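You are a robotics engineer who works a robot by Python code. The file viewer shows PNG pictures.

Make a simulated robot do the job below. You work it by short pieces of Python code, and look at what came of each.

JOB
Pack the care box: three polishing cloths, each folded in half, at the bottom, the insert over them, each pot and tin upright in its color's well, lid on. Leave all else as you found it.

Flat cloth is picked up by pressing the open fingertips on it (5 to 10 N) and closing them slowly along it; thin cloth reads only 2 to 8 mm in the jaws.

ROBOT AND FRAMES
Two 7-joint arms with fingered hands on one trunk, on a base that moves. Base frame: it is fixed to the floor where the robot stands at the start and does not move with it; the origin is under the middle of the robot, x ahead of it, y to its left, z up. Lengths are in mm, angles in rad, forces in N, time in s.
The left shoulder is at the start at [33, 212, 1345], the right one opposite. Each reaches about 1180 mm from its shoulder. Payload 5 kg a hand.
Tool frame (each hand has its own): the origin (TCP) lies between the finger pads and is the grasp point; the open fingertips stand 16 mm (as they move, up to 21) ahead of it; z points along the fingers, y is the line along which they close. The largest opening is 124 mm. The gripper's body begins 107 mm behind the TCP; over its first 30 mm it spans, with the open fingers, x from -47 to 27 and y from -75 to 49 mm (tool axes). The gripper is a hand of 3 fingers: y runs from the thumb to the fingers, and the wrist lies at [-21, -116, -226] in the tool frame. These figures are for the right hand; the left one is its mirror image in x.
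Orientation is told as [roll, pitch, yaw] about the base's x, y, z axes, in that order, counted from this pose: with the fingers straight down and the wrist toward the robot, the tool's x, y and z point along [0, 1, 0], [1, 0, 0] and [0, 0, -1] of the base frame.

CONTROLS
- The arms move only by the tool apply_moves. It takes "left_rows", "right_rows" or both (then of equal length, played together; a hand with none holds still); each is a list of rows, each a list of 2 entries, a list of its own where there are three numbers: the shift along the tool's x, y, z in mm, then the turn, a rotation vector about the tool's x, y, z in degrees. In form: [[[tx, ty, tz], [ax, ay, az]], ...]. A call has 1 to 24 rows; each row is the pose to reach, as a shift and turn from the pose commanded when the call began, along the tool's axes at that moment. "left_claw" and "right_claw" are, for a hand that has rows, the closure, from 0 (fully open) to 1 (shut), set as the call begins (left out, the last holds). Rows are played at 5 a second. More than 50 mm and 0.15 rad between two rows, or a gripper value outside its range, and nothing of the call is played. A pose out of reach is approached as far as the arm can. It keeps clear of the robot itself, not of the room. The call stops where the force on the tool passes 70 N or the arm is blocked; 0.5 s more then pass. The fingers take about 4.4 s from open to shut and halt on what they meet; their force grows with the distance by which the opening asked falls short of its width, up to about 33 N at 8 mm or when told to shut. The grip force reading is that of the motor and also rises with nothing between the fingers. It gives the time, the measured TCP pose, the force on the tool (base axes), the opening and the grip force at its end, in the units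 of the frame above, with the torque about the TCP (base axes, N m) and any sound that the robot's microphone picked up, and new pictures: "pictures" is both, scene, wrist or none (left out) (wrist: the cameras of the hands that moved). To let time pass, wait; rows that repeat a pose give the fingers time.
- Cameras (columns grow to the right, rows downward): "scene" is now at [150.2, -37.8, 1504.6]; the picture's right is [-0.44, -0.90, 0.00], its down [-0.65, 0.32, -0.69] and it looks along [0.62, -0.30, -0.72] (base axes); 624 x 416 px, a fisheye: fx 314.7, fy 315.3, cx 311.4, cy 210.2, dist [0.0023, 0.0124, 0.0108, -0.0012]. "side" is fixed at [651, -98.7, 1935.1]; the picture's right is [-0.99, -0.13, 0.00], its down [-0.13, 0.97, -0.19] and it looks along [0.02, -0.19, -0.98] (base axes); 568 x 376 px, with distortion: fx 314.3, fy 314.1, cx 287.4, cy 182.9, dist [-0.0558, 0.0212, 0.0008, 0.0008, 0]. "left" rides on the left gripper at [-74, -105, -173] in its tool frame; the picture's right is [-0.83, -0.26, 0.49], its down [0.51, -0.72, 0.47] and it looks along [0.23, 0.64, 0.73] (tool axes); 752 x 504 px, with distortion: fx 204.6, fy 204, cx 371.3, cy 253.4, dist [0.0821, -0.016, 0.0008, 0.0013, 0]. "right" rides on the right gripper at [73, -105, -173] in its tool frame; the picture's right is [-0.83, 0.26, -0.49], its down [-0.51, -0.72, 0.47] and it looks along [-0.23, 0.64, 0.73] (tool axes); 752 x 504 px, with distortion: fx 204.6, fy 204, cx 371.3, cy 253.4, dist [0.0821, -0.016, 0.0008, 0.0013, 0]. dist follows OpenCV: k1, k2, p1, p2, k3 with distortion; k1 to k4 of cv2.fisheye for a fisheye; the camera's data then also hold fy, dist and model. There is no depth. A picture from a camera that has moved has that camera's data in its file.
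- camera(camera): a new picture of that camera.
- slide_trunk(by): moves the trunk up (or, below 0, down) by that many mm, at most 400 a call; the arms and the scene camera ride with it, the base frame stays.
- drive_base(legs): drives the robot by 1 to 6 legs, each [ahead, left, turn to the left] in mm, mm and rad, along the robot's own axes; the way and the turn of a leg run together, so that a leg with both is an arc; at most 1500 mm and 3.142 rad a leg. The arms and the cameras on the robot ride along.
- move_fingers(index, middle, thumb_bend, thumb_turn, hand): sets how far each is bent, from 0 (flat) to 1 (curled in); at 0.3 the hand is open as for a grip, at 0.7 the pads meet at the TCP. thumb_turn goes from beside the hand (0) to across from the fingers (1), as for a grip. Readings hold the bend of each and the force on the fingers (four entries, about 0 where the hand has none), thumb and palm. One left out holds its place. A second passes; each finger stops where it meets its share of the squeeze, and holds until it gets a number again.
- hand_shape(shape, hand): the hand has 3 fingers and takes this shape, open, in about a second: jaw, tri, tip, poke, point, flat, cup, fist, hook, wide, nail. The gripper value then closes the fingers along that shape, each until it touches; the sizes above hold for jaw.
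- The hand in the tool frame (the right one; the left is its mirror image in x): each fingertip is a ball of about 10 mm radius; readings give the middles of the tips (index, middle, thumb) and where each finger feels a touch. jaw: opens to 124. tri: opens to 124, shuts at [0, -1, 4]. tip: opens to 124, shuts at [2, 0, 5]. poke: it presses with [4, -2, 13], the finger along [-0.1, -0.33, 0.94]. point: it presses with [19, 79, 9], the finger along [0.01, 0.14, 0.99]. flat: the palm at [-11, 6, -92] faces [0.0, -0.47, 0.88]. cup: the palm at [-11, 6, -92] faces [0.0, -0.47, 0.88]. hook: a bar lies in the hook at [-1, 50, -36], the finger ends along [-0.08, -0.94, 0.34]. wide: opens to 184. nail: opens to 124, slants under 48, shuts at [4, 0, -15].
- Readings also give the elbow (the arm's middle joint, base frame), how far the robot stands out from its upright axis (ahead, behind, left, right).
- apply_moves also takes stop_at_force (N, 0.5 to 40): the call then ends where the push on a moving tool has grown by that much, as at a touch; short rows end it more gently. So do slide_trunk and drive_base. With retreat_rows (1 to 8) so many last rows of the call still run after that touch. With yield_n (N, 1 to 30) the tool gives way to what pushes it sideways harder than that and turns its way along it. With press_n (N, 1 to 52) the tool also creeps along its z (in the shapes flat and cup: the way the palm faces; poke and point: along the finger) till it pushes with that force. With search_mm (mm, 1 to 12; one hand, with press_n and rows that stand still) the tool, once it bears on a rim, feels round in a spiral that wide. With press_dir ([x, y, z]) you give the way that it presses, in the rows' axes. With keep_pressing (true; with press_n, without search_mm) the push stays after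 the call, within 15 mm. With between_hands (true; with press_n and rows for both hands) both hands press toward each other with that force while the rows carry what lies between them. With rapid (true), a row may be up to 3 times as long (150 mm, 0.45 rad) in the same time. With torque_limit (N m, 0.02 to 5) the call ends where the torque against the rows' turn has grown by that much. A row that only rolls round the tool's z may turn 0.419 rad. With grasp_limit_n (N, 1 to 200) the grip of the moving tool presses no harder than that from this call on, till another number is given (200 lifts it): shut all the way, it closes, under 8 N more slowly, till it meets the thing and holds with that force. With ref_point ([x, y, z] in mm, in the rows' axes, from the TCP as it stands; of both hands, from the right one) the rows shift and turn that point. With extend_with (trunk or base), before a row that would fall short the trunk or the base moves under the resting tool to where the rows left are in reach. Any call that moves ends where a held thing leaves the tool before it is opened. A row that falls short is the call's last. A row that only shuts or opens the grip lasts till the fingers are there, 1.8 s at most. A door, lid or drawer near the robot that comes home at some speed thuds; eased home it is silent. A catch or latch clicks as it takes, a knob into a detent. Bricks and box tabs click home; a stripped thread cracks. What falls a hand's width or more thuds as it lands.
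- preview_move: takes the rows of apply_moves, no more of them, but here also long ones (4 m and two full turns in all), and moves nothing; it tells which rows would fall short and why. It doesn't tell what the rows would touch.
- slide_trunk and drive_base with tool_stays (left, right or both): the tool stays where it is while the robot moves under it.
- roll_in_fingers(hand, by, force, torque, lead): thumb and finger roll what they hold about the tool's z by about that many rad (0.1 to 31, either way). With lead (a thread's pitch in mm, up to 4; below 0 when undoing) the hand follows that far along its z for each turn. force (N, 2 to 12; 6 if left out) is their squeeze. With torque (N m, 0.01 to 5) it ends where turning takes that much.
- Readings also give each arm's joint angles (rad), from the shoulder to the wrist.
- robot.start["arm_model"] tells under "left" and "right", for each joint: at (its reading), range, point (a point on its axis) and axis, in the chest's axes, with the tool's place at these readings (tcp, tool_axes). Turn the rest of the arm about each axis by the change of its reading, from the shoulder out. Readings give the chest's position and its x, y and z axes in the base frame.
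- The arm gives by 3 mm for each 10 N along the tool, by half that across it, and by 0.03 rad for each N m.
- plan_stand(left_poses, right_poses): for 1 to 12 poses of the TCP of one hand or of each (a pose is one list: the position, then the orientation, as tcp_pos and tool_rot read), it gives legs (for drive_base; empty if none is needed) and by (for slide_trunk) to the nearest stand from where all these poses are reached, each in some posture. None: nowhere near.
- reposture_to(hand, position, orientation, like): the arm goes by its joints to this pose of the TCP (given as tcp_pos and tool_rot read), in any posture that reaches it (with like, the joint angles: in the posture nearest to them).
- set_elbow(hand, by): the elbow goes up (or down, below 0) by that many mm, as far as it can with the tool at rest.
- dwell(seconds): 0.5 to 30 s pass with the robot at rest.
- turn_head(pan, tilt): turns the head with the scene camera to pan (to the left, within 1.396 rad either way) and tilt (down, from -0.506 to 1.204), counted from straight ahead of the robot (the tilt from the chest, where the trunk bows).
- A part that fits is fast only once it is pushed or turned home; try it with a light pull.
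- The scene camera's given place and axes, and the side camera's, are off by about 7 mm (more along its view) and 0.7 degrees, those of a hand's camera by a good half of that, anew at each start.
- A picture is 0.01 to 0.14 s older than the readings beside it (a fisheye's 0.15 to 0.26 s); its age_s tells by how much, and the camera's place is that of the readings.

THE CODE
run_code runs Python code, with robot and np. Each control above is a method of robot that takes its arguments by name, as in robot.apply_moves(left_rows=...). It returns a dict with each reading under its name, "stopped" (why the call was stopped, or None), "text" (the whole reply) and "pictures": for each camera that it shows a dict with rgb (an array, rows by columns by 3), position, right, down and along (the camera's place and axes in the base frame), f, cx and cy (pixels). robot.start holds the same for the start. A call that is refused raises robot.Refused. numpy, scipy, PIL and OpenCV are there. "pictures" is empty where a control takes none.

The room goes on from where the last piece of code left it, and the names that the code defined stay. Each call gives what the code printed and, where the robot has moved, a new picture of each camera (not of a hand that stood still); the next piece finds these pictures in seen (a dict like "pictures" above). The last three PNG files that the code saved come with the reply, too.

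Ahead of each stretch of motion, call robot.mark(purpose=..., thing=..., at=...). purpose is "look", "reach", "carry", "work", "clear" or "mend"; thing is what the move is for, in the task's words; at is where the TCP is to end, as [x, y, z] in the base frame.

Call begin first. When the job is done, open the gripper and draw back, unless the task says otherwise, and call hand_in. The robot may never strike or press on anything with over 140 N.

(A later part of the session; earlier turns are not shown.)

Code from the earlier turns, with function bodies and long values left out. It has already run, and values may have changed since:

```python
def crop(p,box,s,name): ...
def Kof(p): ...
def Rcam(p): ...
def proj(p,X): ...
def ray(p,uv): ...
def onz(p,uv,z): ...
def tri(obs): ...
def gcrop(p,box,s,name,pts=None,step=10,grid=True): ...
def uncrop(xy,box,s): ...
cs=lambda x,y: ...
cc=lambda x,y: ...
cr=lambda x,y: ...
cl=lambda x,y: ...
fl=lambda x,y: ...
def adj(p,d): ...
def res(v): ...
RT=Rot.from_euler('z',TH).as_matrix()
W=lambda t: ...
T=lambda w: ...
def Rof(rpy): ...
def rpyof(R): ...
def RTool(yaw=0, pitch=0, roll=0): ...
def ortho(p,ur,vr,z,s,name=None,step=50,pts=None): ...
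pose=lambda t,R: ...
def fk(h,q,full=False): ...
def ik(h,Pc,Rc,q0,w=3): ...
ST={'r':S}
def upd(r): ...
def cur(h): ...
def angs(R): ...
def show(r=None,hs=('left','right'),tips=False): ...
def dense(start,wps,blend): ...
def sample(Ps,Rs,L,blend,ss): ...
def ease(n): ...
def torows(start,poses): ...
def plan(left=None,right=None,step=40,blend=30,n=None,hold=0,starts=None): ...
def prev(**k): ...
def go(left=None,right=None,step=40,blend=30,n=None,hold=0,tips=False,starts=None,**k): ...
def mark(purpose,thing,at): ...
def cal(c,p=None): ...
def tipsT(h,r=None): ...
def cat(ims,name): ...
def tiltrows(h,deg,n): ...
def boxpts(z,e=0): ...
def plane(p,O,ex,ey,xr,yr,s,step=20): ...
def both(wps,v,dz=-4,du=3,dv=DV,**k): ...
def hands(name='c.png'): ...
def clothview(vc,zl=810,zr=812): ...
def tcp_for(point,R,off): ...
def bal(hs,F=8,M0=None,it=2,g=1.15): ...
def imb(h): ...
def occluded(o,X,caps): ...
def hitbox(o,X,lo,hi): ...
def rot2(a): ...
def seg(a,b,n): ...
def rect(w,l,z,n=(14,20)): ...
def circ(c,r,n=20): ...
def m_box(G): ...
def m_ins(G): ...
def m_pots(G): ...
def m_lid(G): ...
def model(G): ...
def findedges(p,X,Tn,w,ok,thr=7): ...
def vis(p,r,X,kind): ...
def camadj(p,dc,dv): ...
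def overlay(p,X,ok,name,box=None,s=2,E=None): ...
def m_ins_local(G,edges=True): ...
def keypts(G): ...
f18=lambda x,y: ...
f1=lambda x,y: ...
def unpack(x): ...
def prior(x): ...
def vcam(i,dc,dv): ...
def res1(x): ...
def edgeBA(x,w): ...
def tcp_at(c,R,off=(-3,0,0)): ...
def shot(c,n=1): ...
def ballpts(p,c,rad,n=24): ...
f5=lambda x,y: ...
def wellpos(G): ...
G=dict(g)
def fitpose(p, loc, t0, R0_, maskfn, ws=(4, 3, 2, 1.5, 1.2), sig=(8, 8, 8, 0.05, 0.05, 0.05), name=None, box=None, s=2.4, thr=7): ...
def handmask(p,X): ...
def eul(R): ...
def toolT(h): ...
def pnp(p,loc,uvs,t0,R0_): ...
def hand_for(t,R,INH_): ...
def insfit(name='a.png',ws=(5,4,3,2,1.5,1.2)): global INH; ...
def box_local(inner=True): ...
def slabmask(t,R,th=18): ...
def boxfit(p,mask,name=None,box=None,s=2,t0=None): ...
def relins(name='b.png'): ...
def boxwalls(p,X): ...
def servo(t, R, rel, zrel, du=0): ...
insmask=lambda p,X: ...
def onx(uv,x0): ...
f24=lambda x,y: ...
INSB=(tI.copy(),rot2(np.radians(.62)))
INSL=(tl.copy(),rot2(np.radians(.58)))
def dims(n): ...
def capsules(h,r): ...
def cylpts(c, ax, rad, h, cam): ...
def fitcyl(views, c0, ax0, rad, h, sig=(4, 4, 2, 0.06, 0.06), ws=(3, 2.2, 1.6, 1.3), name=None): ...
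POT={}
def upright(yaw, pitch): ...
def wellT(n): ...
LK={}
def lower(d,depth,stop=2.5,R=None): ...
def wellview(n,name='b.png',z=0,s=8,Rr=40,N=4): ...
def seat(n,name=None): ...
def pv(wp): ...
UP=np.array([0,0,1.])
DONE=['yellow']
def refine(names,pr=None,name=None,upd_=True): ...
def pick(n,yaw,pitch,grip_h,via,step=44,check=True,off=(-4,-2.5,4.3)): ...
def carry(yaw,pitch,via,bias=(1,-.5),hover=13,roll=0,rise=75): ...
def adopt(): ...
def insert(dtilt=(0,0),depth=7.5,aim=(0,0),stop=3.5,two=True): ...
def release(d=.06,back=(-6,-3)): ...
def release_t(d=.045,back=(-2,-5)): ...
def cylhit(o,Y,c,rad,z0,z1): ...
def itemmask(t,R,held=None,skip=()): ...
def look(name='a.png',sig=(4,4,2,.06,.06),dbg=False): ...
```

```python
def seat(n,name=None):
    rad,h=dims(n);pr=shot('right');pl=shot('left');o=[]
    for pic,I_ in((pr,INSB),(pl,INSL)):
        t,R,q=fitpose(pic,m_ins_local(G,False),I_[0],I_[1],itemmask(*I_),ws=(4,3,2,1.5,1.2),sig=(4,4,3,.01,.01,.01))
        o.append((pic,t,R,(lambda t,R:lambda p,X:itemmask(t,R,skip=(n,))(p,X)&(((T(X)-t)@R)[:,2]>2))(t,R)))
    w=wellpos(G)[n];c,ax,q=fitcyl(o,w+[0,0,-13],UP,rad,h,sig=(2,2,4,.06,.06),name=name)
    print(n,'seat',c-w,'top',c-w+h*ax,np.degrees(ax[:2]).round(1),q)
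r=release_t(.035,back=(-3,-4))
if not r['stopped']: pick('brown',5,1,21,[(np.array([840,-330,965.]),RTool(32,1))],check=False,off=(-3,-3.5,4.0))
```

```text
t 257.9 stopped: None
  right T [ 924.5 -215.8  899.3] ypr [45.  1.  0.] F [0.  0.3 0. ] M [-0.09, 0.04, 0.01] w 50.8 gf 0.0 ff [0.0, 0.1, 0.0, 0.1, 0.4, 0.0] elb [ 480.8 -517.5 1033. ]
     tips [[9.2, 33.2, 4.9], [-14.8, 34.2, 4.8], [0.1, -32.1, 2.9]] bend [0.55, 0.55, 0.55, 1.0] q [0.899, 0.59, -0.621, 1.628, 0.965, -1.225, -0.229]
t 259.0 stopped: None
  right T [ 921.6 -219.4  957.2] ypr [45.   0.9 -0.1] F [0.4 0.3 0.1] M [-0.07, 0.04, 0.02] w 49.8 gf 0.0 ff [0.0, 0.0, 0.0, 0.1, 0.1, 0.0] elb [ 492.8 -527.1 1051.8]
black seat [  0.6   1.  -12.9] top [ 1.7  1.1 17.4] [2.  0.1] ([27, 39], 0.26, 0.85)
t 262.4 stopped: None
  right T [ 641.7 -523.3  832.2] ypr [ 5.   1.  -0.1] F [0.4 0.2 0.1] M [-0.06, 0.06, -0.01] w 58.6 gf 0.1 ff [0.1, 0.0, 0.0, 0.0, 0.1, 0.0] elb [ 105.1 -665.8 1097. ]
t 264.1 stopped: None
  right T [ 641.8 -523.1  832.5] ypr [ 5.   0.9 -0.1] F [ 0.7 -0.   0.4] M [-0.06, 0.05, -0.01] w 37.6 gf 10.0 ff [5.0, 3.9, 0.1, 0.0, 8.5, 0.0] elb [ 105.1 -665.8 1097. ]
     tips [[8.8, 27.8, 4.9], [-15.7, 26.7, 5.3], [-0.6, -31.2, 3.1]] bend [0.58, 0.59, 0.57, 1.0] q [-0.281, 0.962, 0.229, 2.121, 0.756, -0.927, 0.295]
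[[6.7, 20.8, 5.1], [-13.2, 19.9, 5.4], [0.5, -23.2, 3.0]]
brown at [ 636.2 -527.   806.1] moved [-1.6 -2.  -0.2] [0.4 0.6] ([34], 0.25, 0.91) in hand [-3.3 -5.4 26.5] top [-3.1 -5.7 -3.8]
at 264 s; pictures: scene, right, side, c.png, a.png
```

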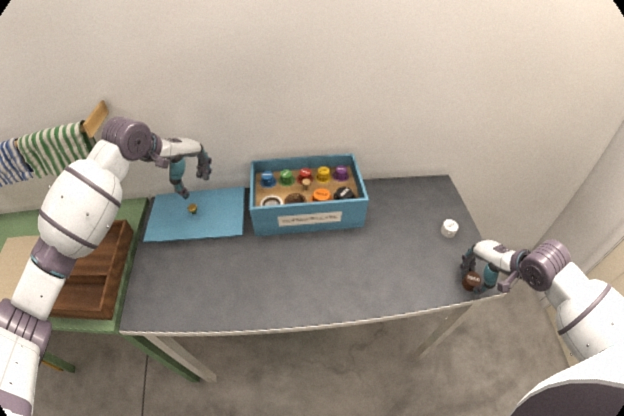

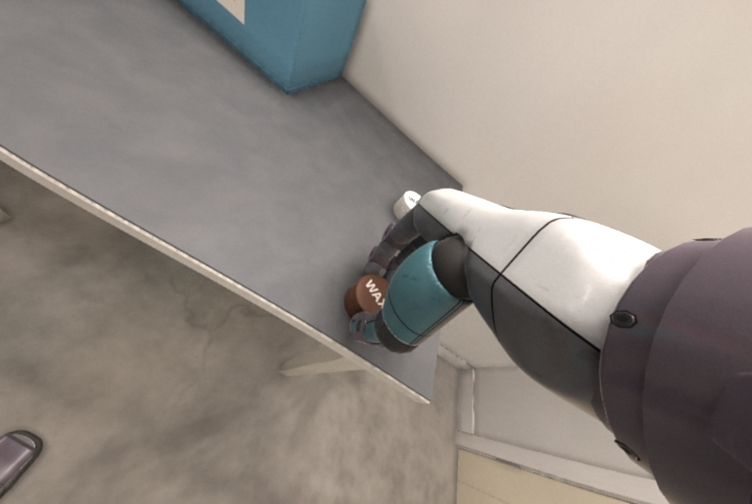

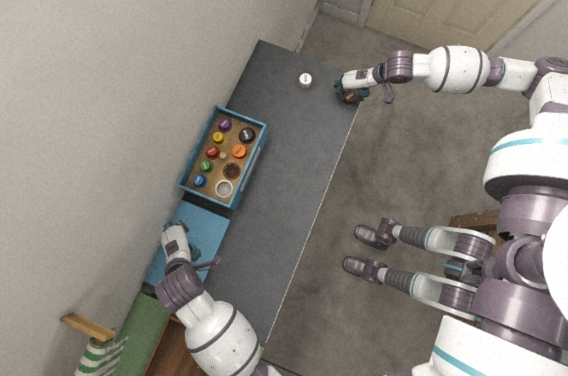

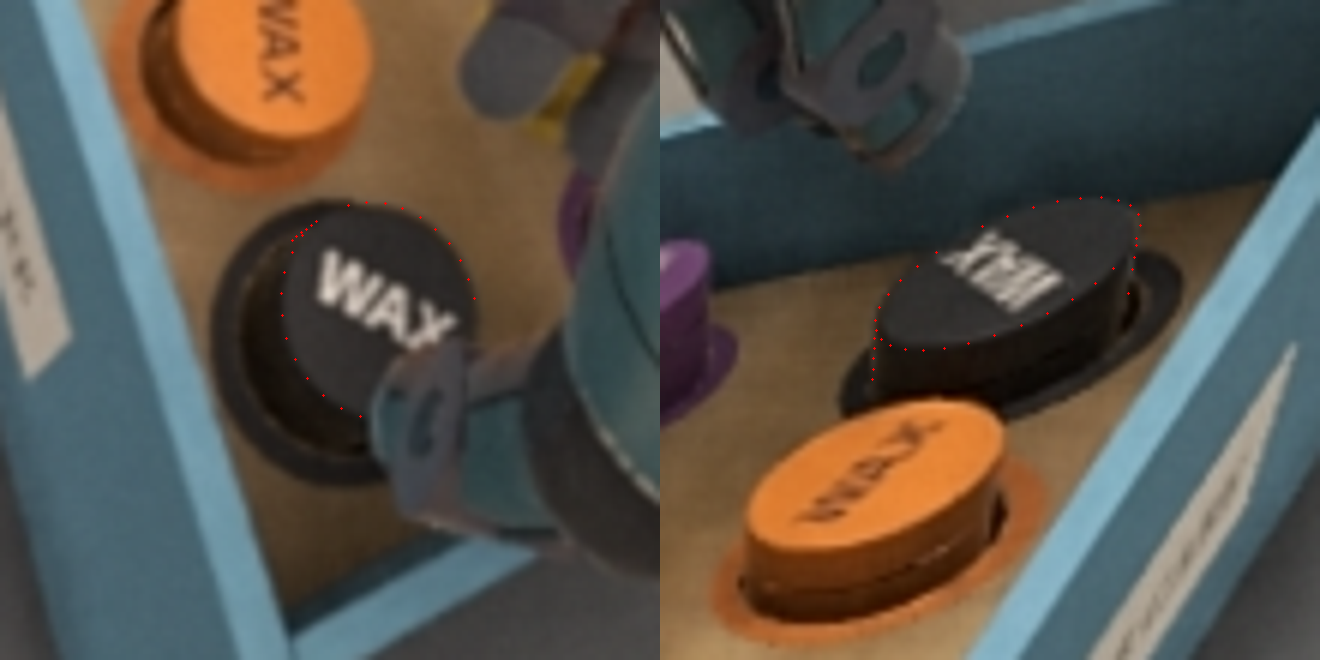

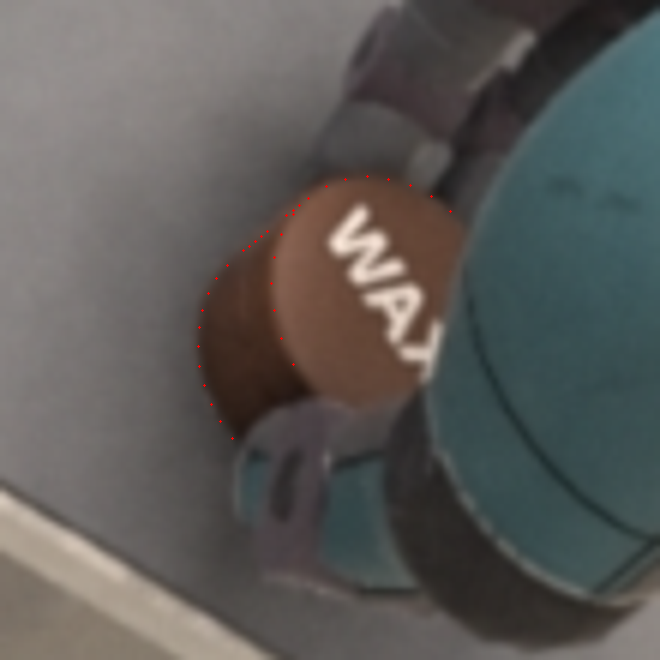

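```python
POT['c']=np.array([-3.1,-5.2,26.8])
d,ax=carry(45,1,[(np.array([780,-300,975.]))],bias=(1,-2.5),hover=13);adopt();d,ax=look(sig=(4,4,.6,.04,.04));adopt();print(POT)
```

```text
t 268.1 stopped: None
  right T [922.2 -76.3 918.2] ypr [45.2  0.9  0.2] F [ 0.5  0.4 -0.3] M [-0.09, 0.07, 0.04] w 37.8 gf 10.2 ff [6.4, 4.3, 0.0, 0.1, 9.8, 0.0] elb [ 521.8 -427.7 1012.9]
     tips [[7.9, 27.0, 4.7], [-14.6, 26.3, 4.9], [0.2, -32.4, 2.3]] bend [0.59, 0.59, 0.57, 1.0] q [0.949, 0.384, -0.682, 1.634, 0.787, -1.307, -0.077]
insert R [ 962.7 -120.3  880.2] [0.67, 0.02, -0.05] (78, 0.13, 0.94)  L [ 961.9 -117.   878.4] [0.77, 0.11, 0.16] (76, 0.14, 0.96)
pred [ 0.5  2.7 11.3] [0.1 0.4] fit [-0.1  3.3 12. ] [-0.3 -1.2] ([35, 55], 0.24, 0.81)
insert R [ 962.7 -120.3  880.2] [0.65, -0.02, -0.06] (76, 0.14, 0.95)  L [ 961.9 -117.   878.4] [0.76, 0.13, 0.15] (76, 0.15, 0.95)
pred [-0.1  3.3 12. ] [-0.2 -1.3] fit [-0.3  3.3 12.1] [-0.1 -1.2] ([34, 53], 0.24, 0.84)
{'n': 'brown', 'c': array([-2.1, -5.4, 26.1]), 'ax': array([-0., -0., -1.])}
at 268 s; pictures: scene, right, side, a.png
```

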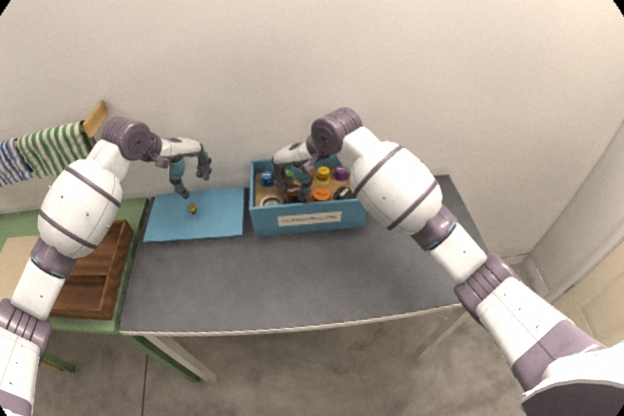

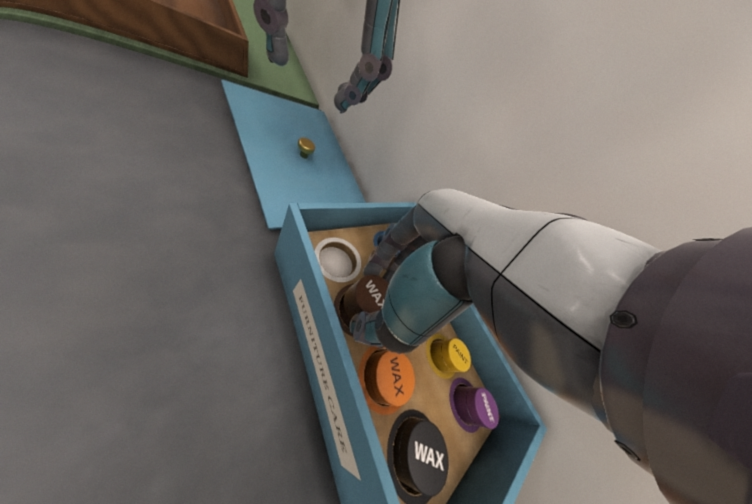

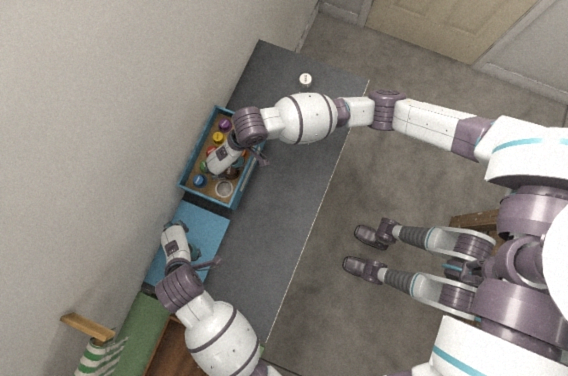

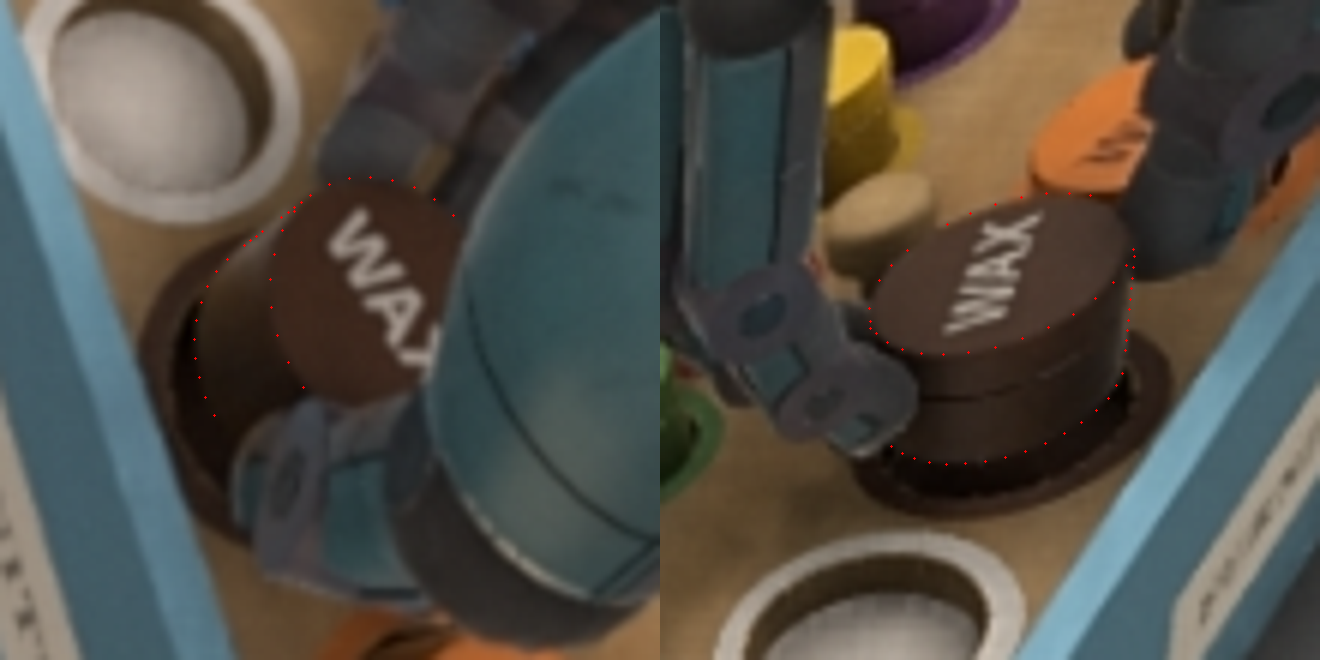

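```python
r=insert((0,.7),depth=7,aim=(0,0));wellview('brown',Rr=50,s=6.4)
```

```text
t 268.8 stopped: None
  right T [922.  -79.8 909.7] ypr [45.1  1.5 -0.3] F [ 0.4  0.4 -0.4] M [-0.08, 0.05, 0.01] w 37.0 gf 9.6 ff [5.6, 3.8, 0.1, 0.0, 9.0, 0.1] elb [ 520.3 -428.9 1012. ]
   foot off [-0.6 -0.6  3.6]
t 269.9 stopped: None
  right T [922.9 -80.1 899.5] ypr [45.2  1.4 -0.3] F [ 0.5  0.3 -0.4] M [-0.07, 0.07, 0.02] w 37.0 gf 10.0 ff [5.6, 3.8, 0.1, 0.0, 9.0, 0.0] elb [ 517.5 -427.6 1009. ]
     tips [[9.1, 27.1, 5.2], [-15.6, 27.6, 4.2], [-0.5, -30.6, 2.6]] bend [0.58, 0.59, 0.57, 1.0] q [0.935, 0.384, -0.691, 1.614, 0.773, -1.286, -0.091]
   foot off [ 0.3 -0.8 -6.6]
at 270 s; pictures: scene, right, side, b.png
```

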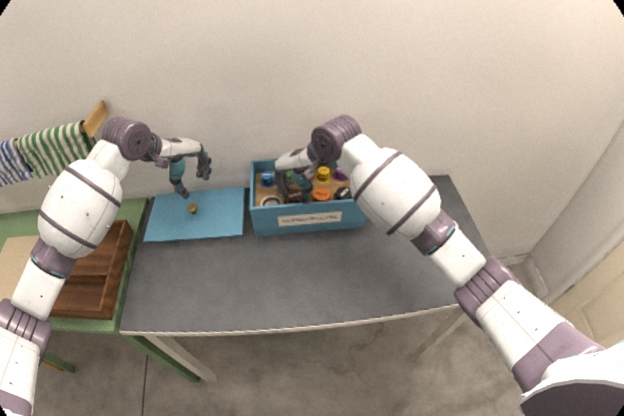

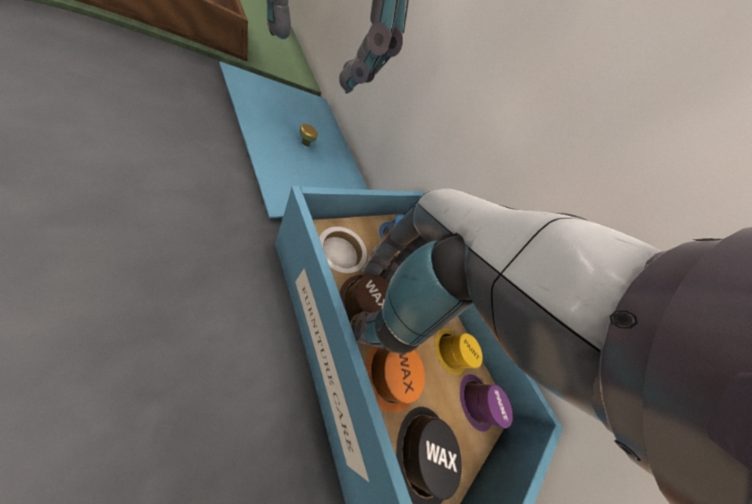

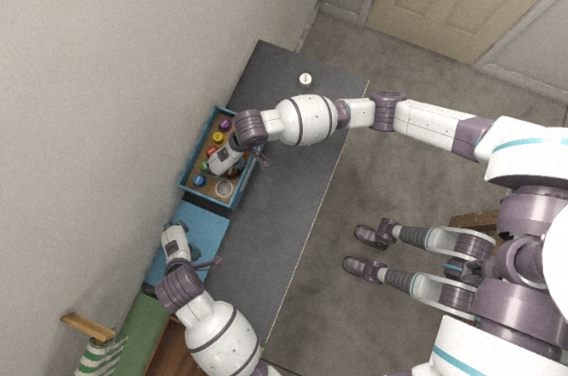

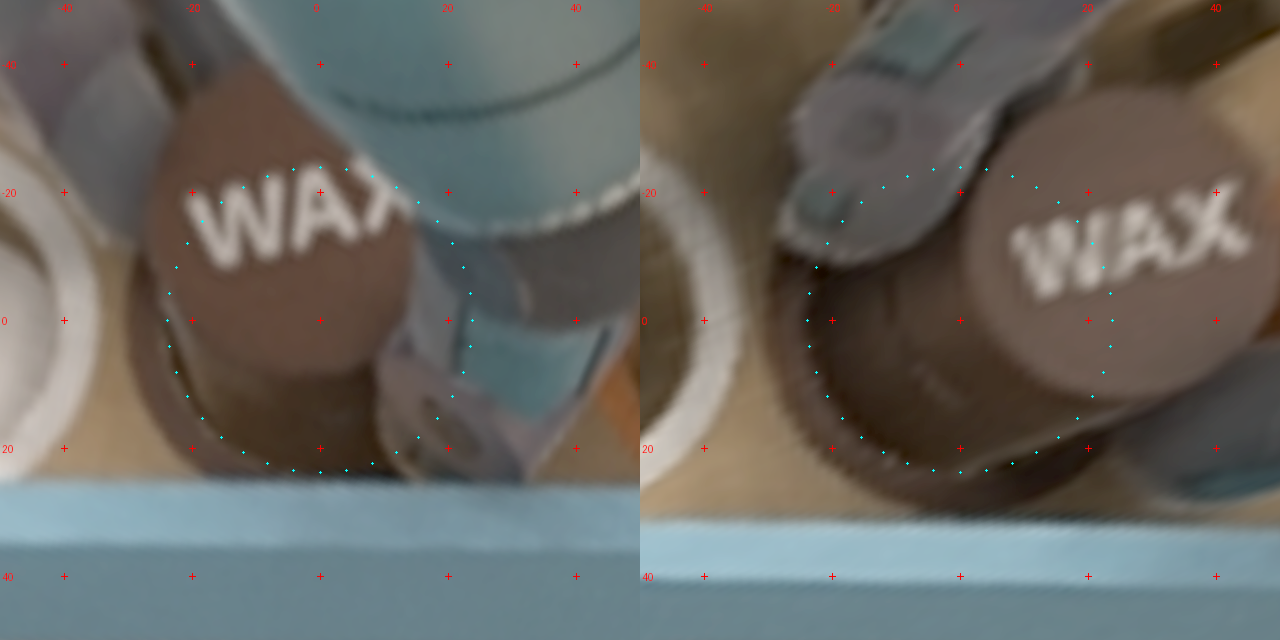

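```python
r=release_t(.04,back=(-1,-6))
if not r['stopped']: pick('white',-20,1,21,[(np.array([870,-290,968.]),RTool(12,1))],check=False,off=(-3,-3,4.0))
```

```text
t 270.8 stopped: None
  right T [922.8 -80.1 899.9] ypr [45.1  1.4 -0.3] F [0.4 0.2 0.2] M [-0.07, 0.07, 0.02] w 51.4 gf 0.1 ff [0.0, 0.1, 0.1, 0.0, 0.1, 0.0] elb [ 517.5 -427.6 1009. ]
     tips [[7.8, 34.6, 5.0], [-16.3, 33.2, 5.0], [-0.5, -31.9, 2.3]] bend [0.54, 0.55, 0.56, 1.0] q [0.935, 0.384, -0.691, 1.616, 0.773, -1.286, -0.091]
t 271.9 stopped: None
  right T [922.  -86.2 957.2] ypr [45.1  1.4 -0.3] F [0.2 0.4 0.3] M [-0.1, 0.03, -0.01] w 51.7 gf 0.1 ff [0.0, 0.0, 0.1, 0.1, 0.1, 0.1] elb [ 532.8 -434.1 1027. ]
brown seat [  1.    0.9 -13. ] top [ 1.5  0.9 17.3] [ 1.  -0.1] ([29, 37], 0.19, 0.86)
t 275.2 stopped: None
  right T [ 822.3 -526.   833.8] ypr [-19.8   1.1  -0.5] F [0.4 0.2 0.2] M [-0.05, 0.07, -0.02] w 56.5 gf 0.1 ff [0.0, 0.1, 0.0, 0.0, 0.0, 0.1] elb [ 282.7 -610.  1013.1]
t 276.9 stopped: None
  right T [ 822.3 -525.9  833.9] ypr [-19.8   1.1  -0.5] F [0.4 0.1 0.4] M [-0.04, 0.06, -0.02] w 36.8 gf 10.3 ff [5.8, 4.0, 0.1, 0.1, 9.1, 0.1] elb [ 282.7 -610.  1013.1]
     tips [[8.2, 28.9, 5.4], [-15.8, 26.8, 5.0], [0.2, -31.1, 3.9]] bend [0.58, 0.59, 0.58, 1.0] q [0.363, 0.803, -0.159, 1.827, 0.436, -1.239, 0.672]
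[[6.1, 21.2, 4.6], [-13.1, 19.8, 4.9], [-0.8, -22.9, 2.8]]
white at [ 817.8 -527.   806.1] moved [-0.7  0.3 -0.2] [-0.2  0.6] ([36], 0.08, 1.0) in hand [-2.3 -3.3 27.8] top [-2.3 -4.1 -2.5]
at 277 s; pictures: scene, right, side, c.png, a.png
```

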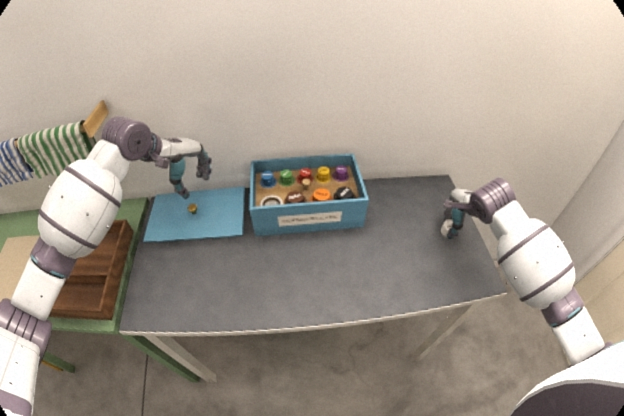

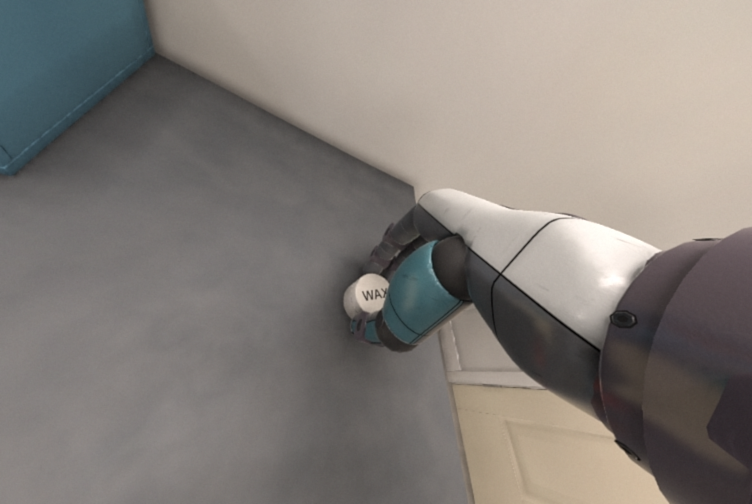

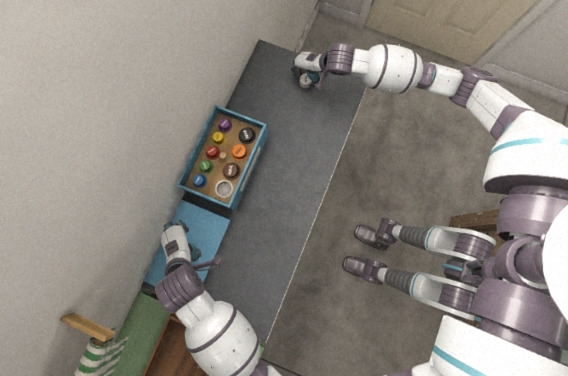

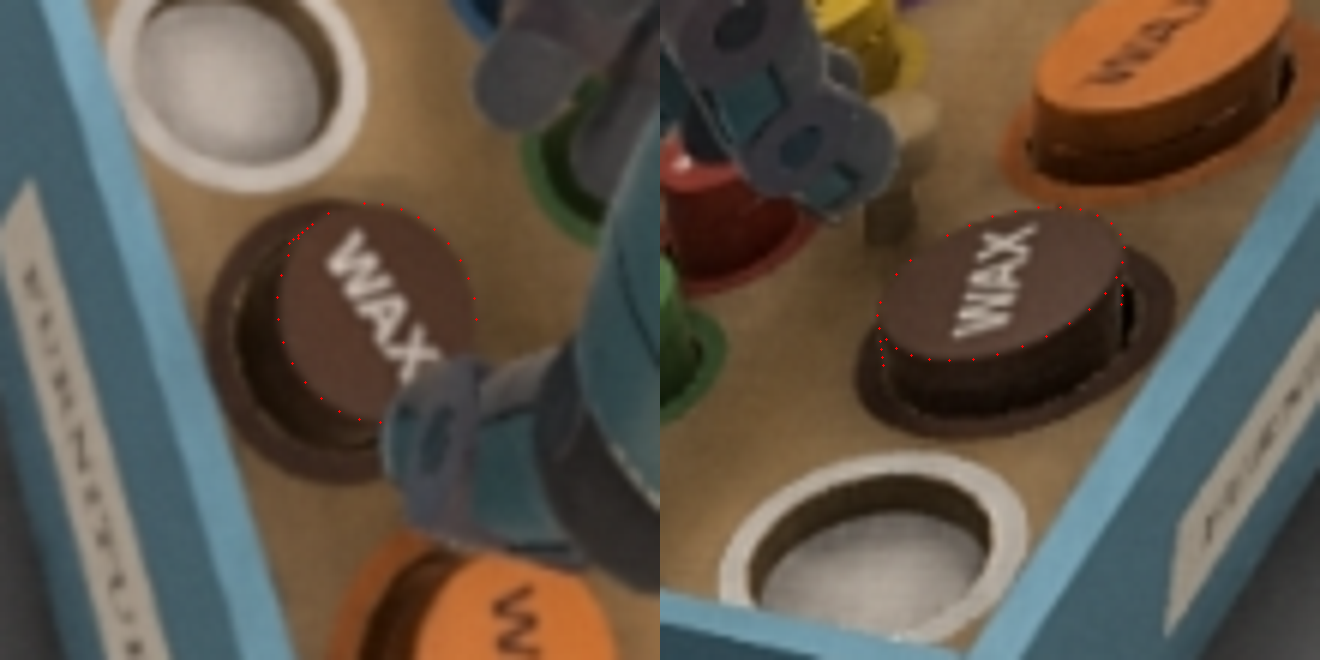

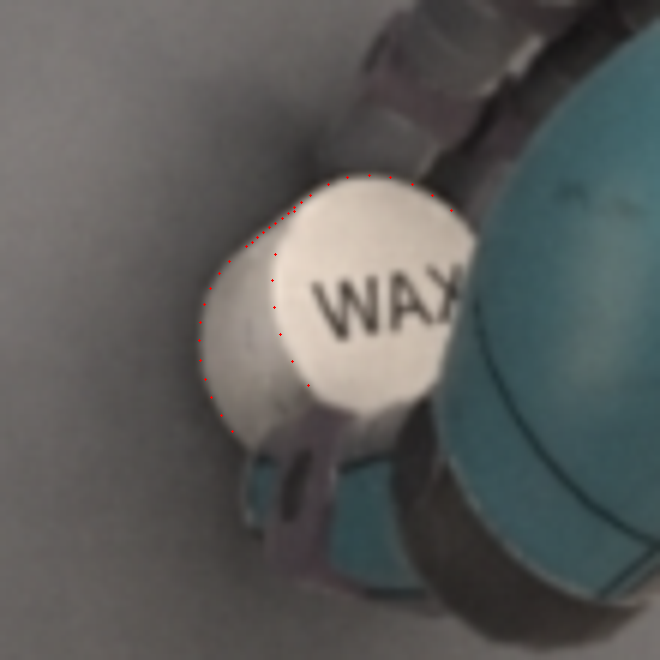

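```python
def segd(a,b,c,d):
    s=np.linspace(0,1,21)[:,None];A=a+s*(b-a);B=c+s*(d-c);return np.linalg.norm(A[:,None]-B[None],axis=2).min()
def fullcaps(h,P,R):
    r=dict(ST['r']);sx=1 if h=='right' else -1
    C=capsules(h,r);P0=np.array(r[h+'_tcp_pos']);R0_=Rof(r[h+'_tool_rot'])
    C=[(R0_.T@(a-P0),R0_.T@(b-P0),rad) for a,b,rad in C]
    C+=[(np.array([73*sx,-105,-173.]),np.array([76*sx,-115,-185.]),22),(np.array([73*sx,-110,-180.]),np.array([-10*sx,-110,-215.]),10)]
    return [(P+R@a,P+R@b,rad) for a,b,rad in C]
pL,RL=cur('left');CL=fullcaps('left',W(pL),RL)
for yaw in(-37,-33):
  for dz in(-7,13,40,68):
    Rp=RT.T@RTool(yaw,1);tg=wellT('white')+[0,0,dz]-Rp@POT['c'];CR=fullcaps('right',W(tg),RT@Rp)
    ds=[(round(segd(a,b,c,d)-r1-r2),i,j) for i,(a,b,r1) in enumerate(CR) for j,(c,d,r2) in enumerate(CL)]
    print(yaw,dz,sorted(ds)[:3],pv([(tg+[-40,-150,70],RT@Rp),(tg,RT@Rp)])[:120])
```

```text
-37 -7 [(29, 11, 9), (40, 11, 10), (43, 11, 8)] every row is in reach
-37 13 [(31, 11, 9), (34, 11, 10), (46, 12, 9)] every row is in reach
-37 40 [(32, 11, 10), (38, 11, 9), (49, 12, 10)] every row is in reach
-37 68 [(36, 11, 10), (50, 11, 9), (52, 12, 10)] every row is in reach
-33 -7 [(37, 11, 9), (43, 11, 10), (48, 11, 8)] every row is in reach
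-33 13 [(37, 11, 10), (38, 11, 9), (53, 12, 9)] every row is in reach
-33 40 [(35, 11, 10), (44, 11, 9), (50, 11, 11)] every row is in reach
-33 68 [(40, 11, 10), (53, 11, 11), (54, 11, 9)] every row is in reach
at 277 s; pictures: scene, side
```

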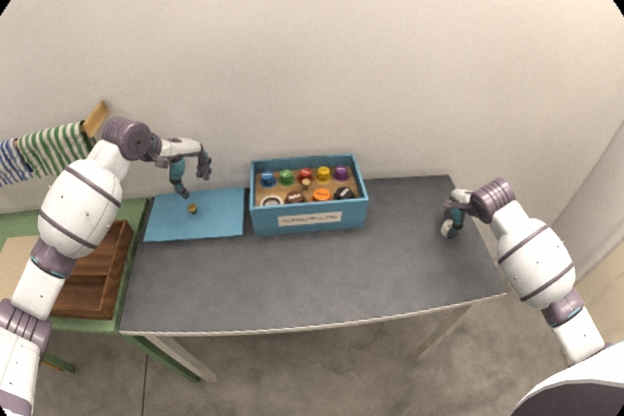

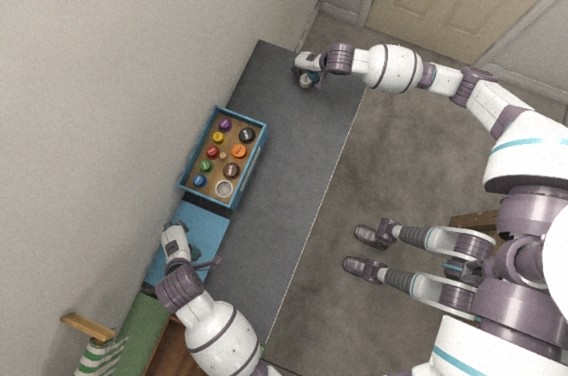

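```python
POT['c']=np.array([-2.4,-4.3,27.4])
d,ax=carry(-36,1,[(np.array([860,-350,972.]))],bias=(-.8,2),hover=13);d,ax=look(sig=(4,4,.3,.04,.04),dbg=True);print(POT)
```

```text
t 280.8 stopped: None
  right T [925.  -14.5 921.8] ypr [-36.    1.    0.2] F [0.6 0.1 0.1] M [-0.01, 0.11, -0.03] w 36.5 gf 10.1 ff [5.8, 4.0, 0.0, 0.1, 9.1, 0.0] elb [ 537.4 -267.7  991.2]
     tips [[8.2, 28.9, 5.4], [-15.8, 26.8, 5.0], [0.2, -31.1, 3.9]] bend [0.58, 0.59, 0.58, 1.0] q [0.948, 0.047, -0.759, 1.553, -0.12, -1.869, 1.243]
insert R [ 961.8 -114.6  879.4] [0.21, -0.36, -0.07] (17, 0.1, 1.0)  L [ 962.2 -117.3  878.5] [0.78, 0.05, 0.05] (36, 0.18, 0.97)
pred [ 0.9 -0.1 15.4] [-0.2  0.1] fit [ 2.5 -1.2 14.1] [-0.5  0.2] ([34, 28], 0.3, 0.87)
insert R [ 961.8 -114.6  879.5] [0.21, -0.34, -0.05] (17, 0.1, 1.0)  L [ 962.2 -117.3  878.6] [0.79, 0.07, 0.06] (36, 0.18, 0.97)
pred [ 0.9 -0.1 15.3] [-0.2  0.1] fit [ 1.8 -0.5 15.2] [0.1 0.1] ([33, 28], 0.3, 0.89)
{'n': 'white', 'c': array([-2.4, -4.3, 27.4]), 'ax': array([ 0., -0., -1.])}
at 281 s; pictures: scene, right, side, b.png, c.png, a.png
```

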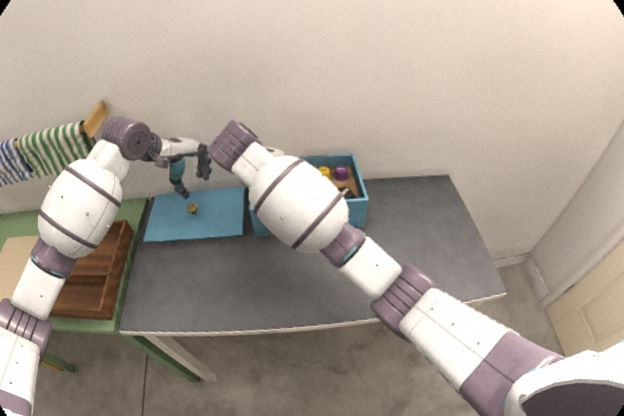

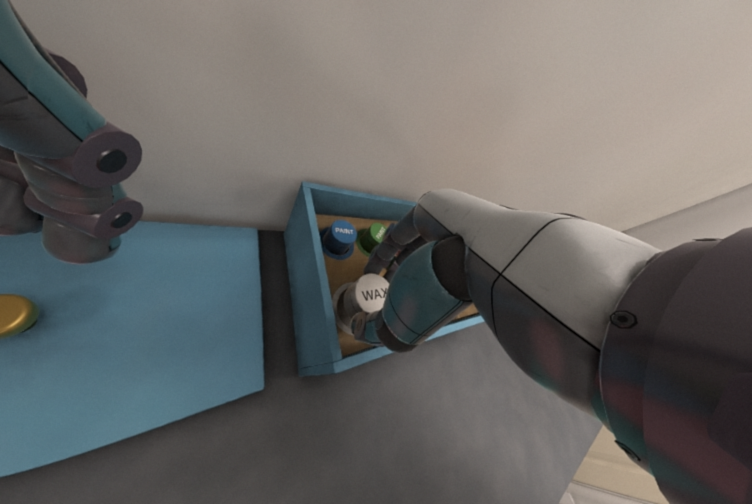

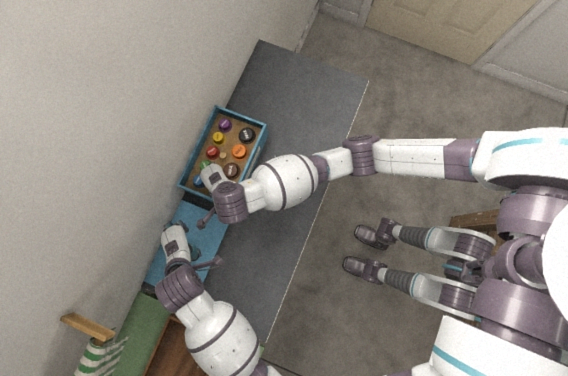

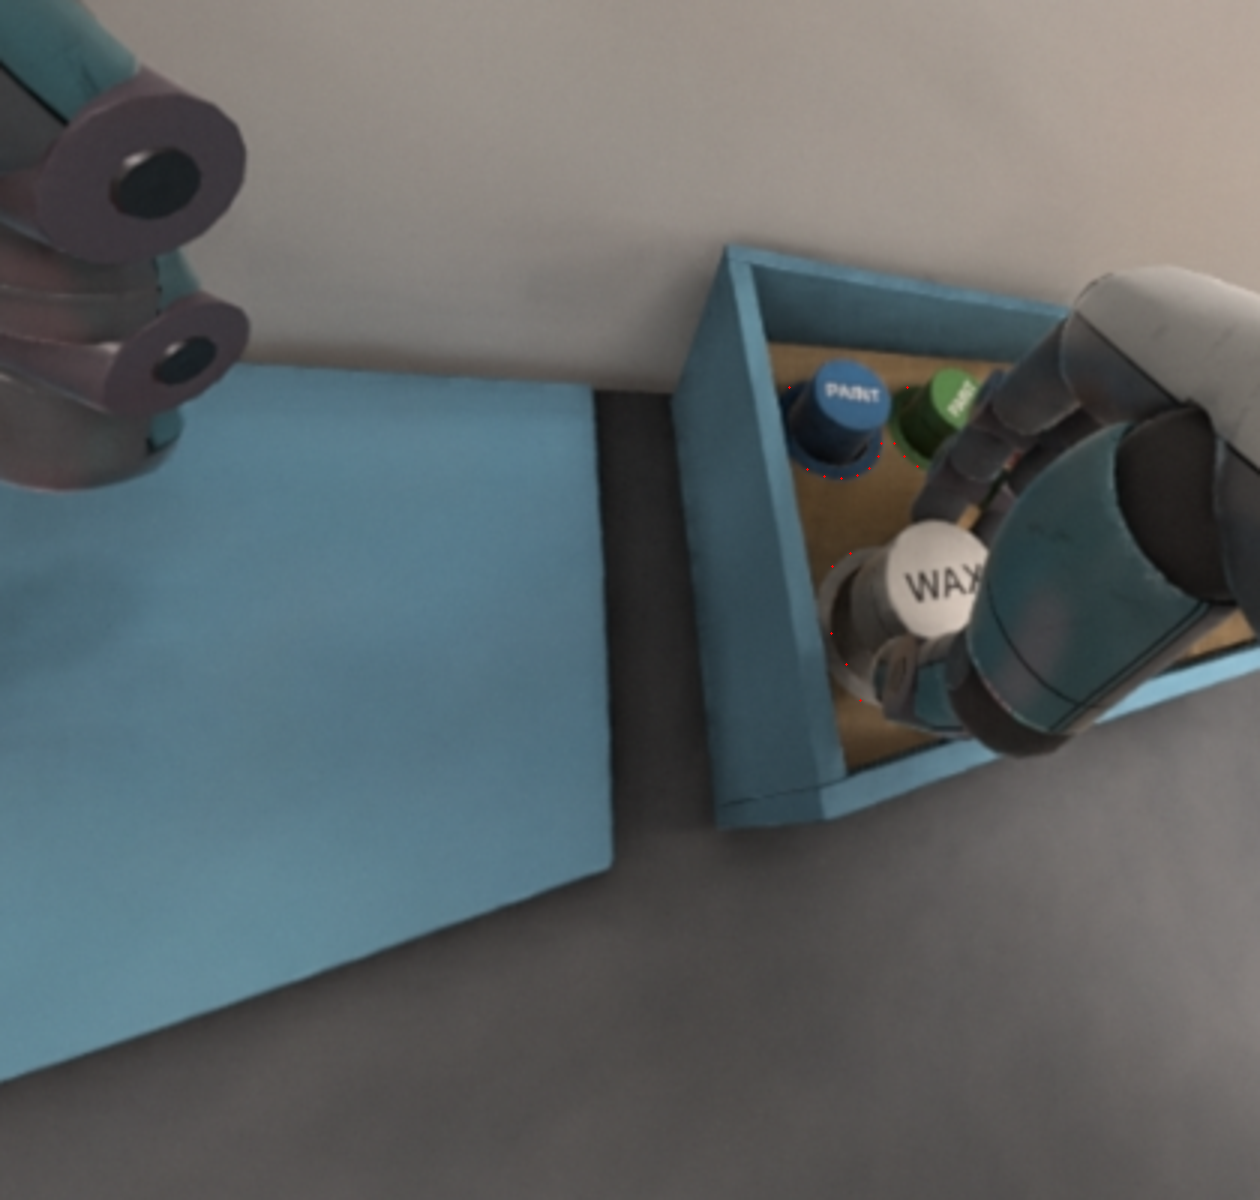

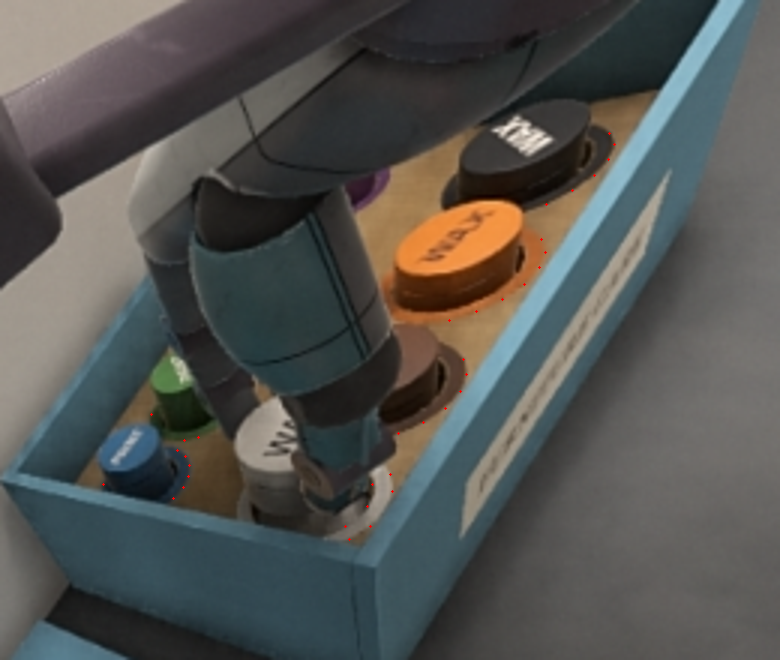

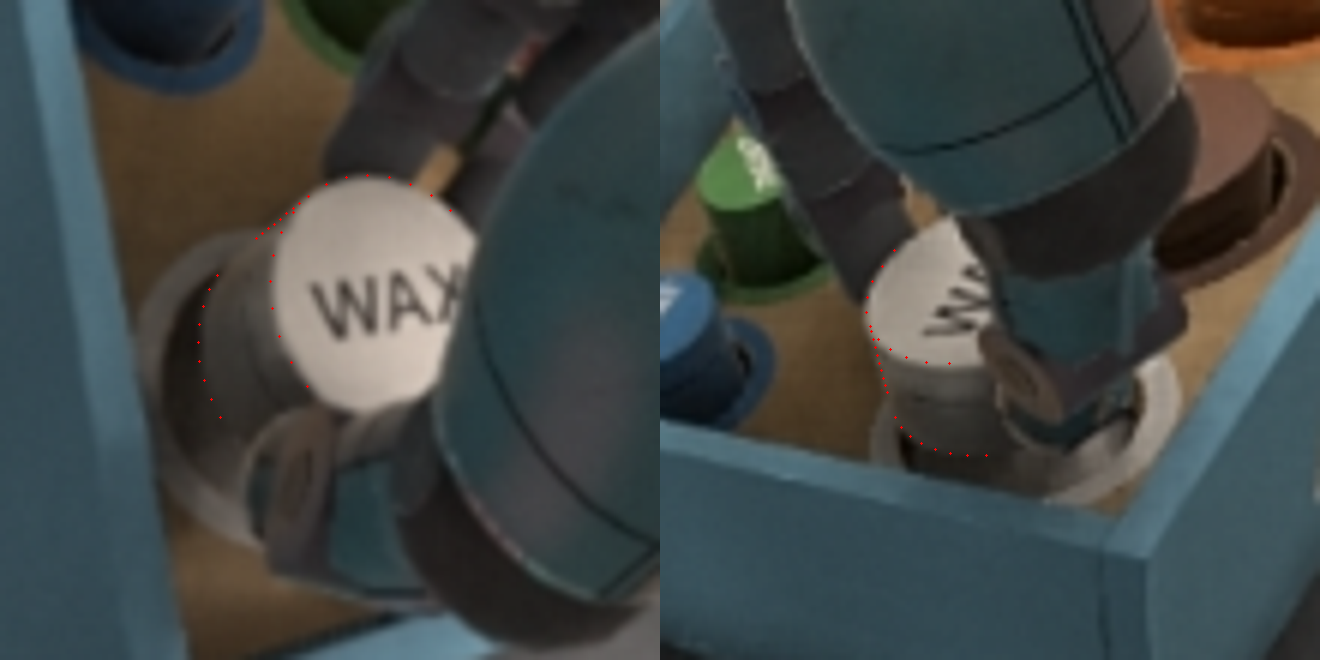

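```python
adopt();r=insert((0,0),depth=7.5,aim=(.4,-.2));wellview('white',Rr=50,s=6.4)
```

```text
t 281.4 stopped: None
  right T [923.7 -14.6 910.4] ypr [-36.    1.1   0.2] F [ 0.5  0.3 -0.4] M [-0.05, 0.08, -0.05] w 36.5 gf 9.8 ff [5.6, 3.9, 0.1, 0.1, 9.1, 0.1] elb [ 532.4 -267.9  986.9]
   foot off [-0.1 -0.4  3.8]
t 282.5 stopped: None
  right T [924.1 -14.6 899.9] ypr [-36.    1.1   0.2] F [ 0.4  0.4 -0.3] M [-0.07, 0.07, -0.05] w 36.5 gf 9.8 ff [5.8, 4.0, 0.0, 0.0, 9.0, 0.0] elb [ 529.3 -267.7  983.9]
     tips [[8.2, 28.9, 5.4], [-15.8, 26.8, 5.0], [0.2, -31.1, 3.9]] bend [0.58, 0.59, 0.58, 1.0] q [0.925, 0.049, -0.764, 1.534, -0.131, -1.834, 1.253]
   foot off [ 0.3 -0.4 -6.7]
at 283 s; pictures: scene, right, side, b.png
```

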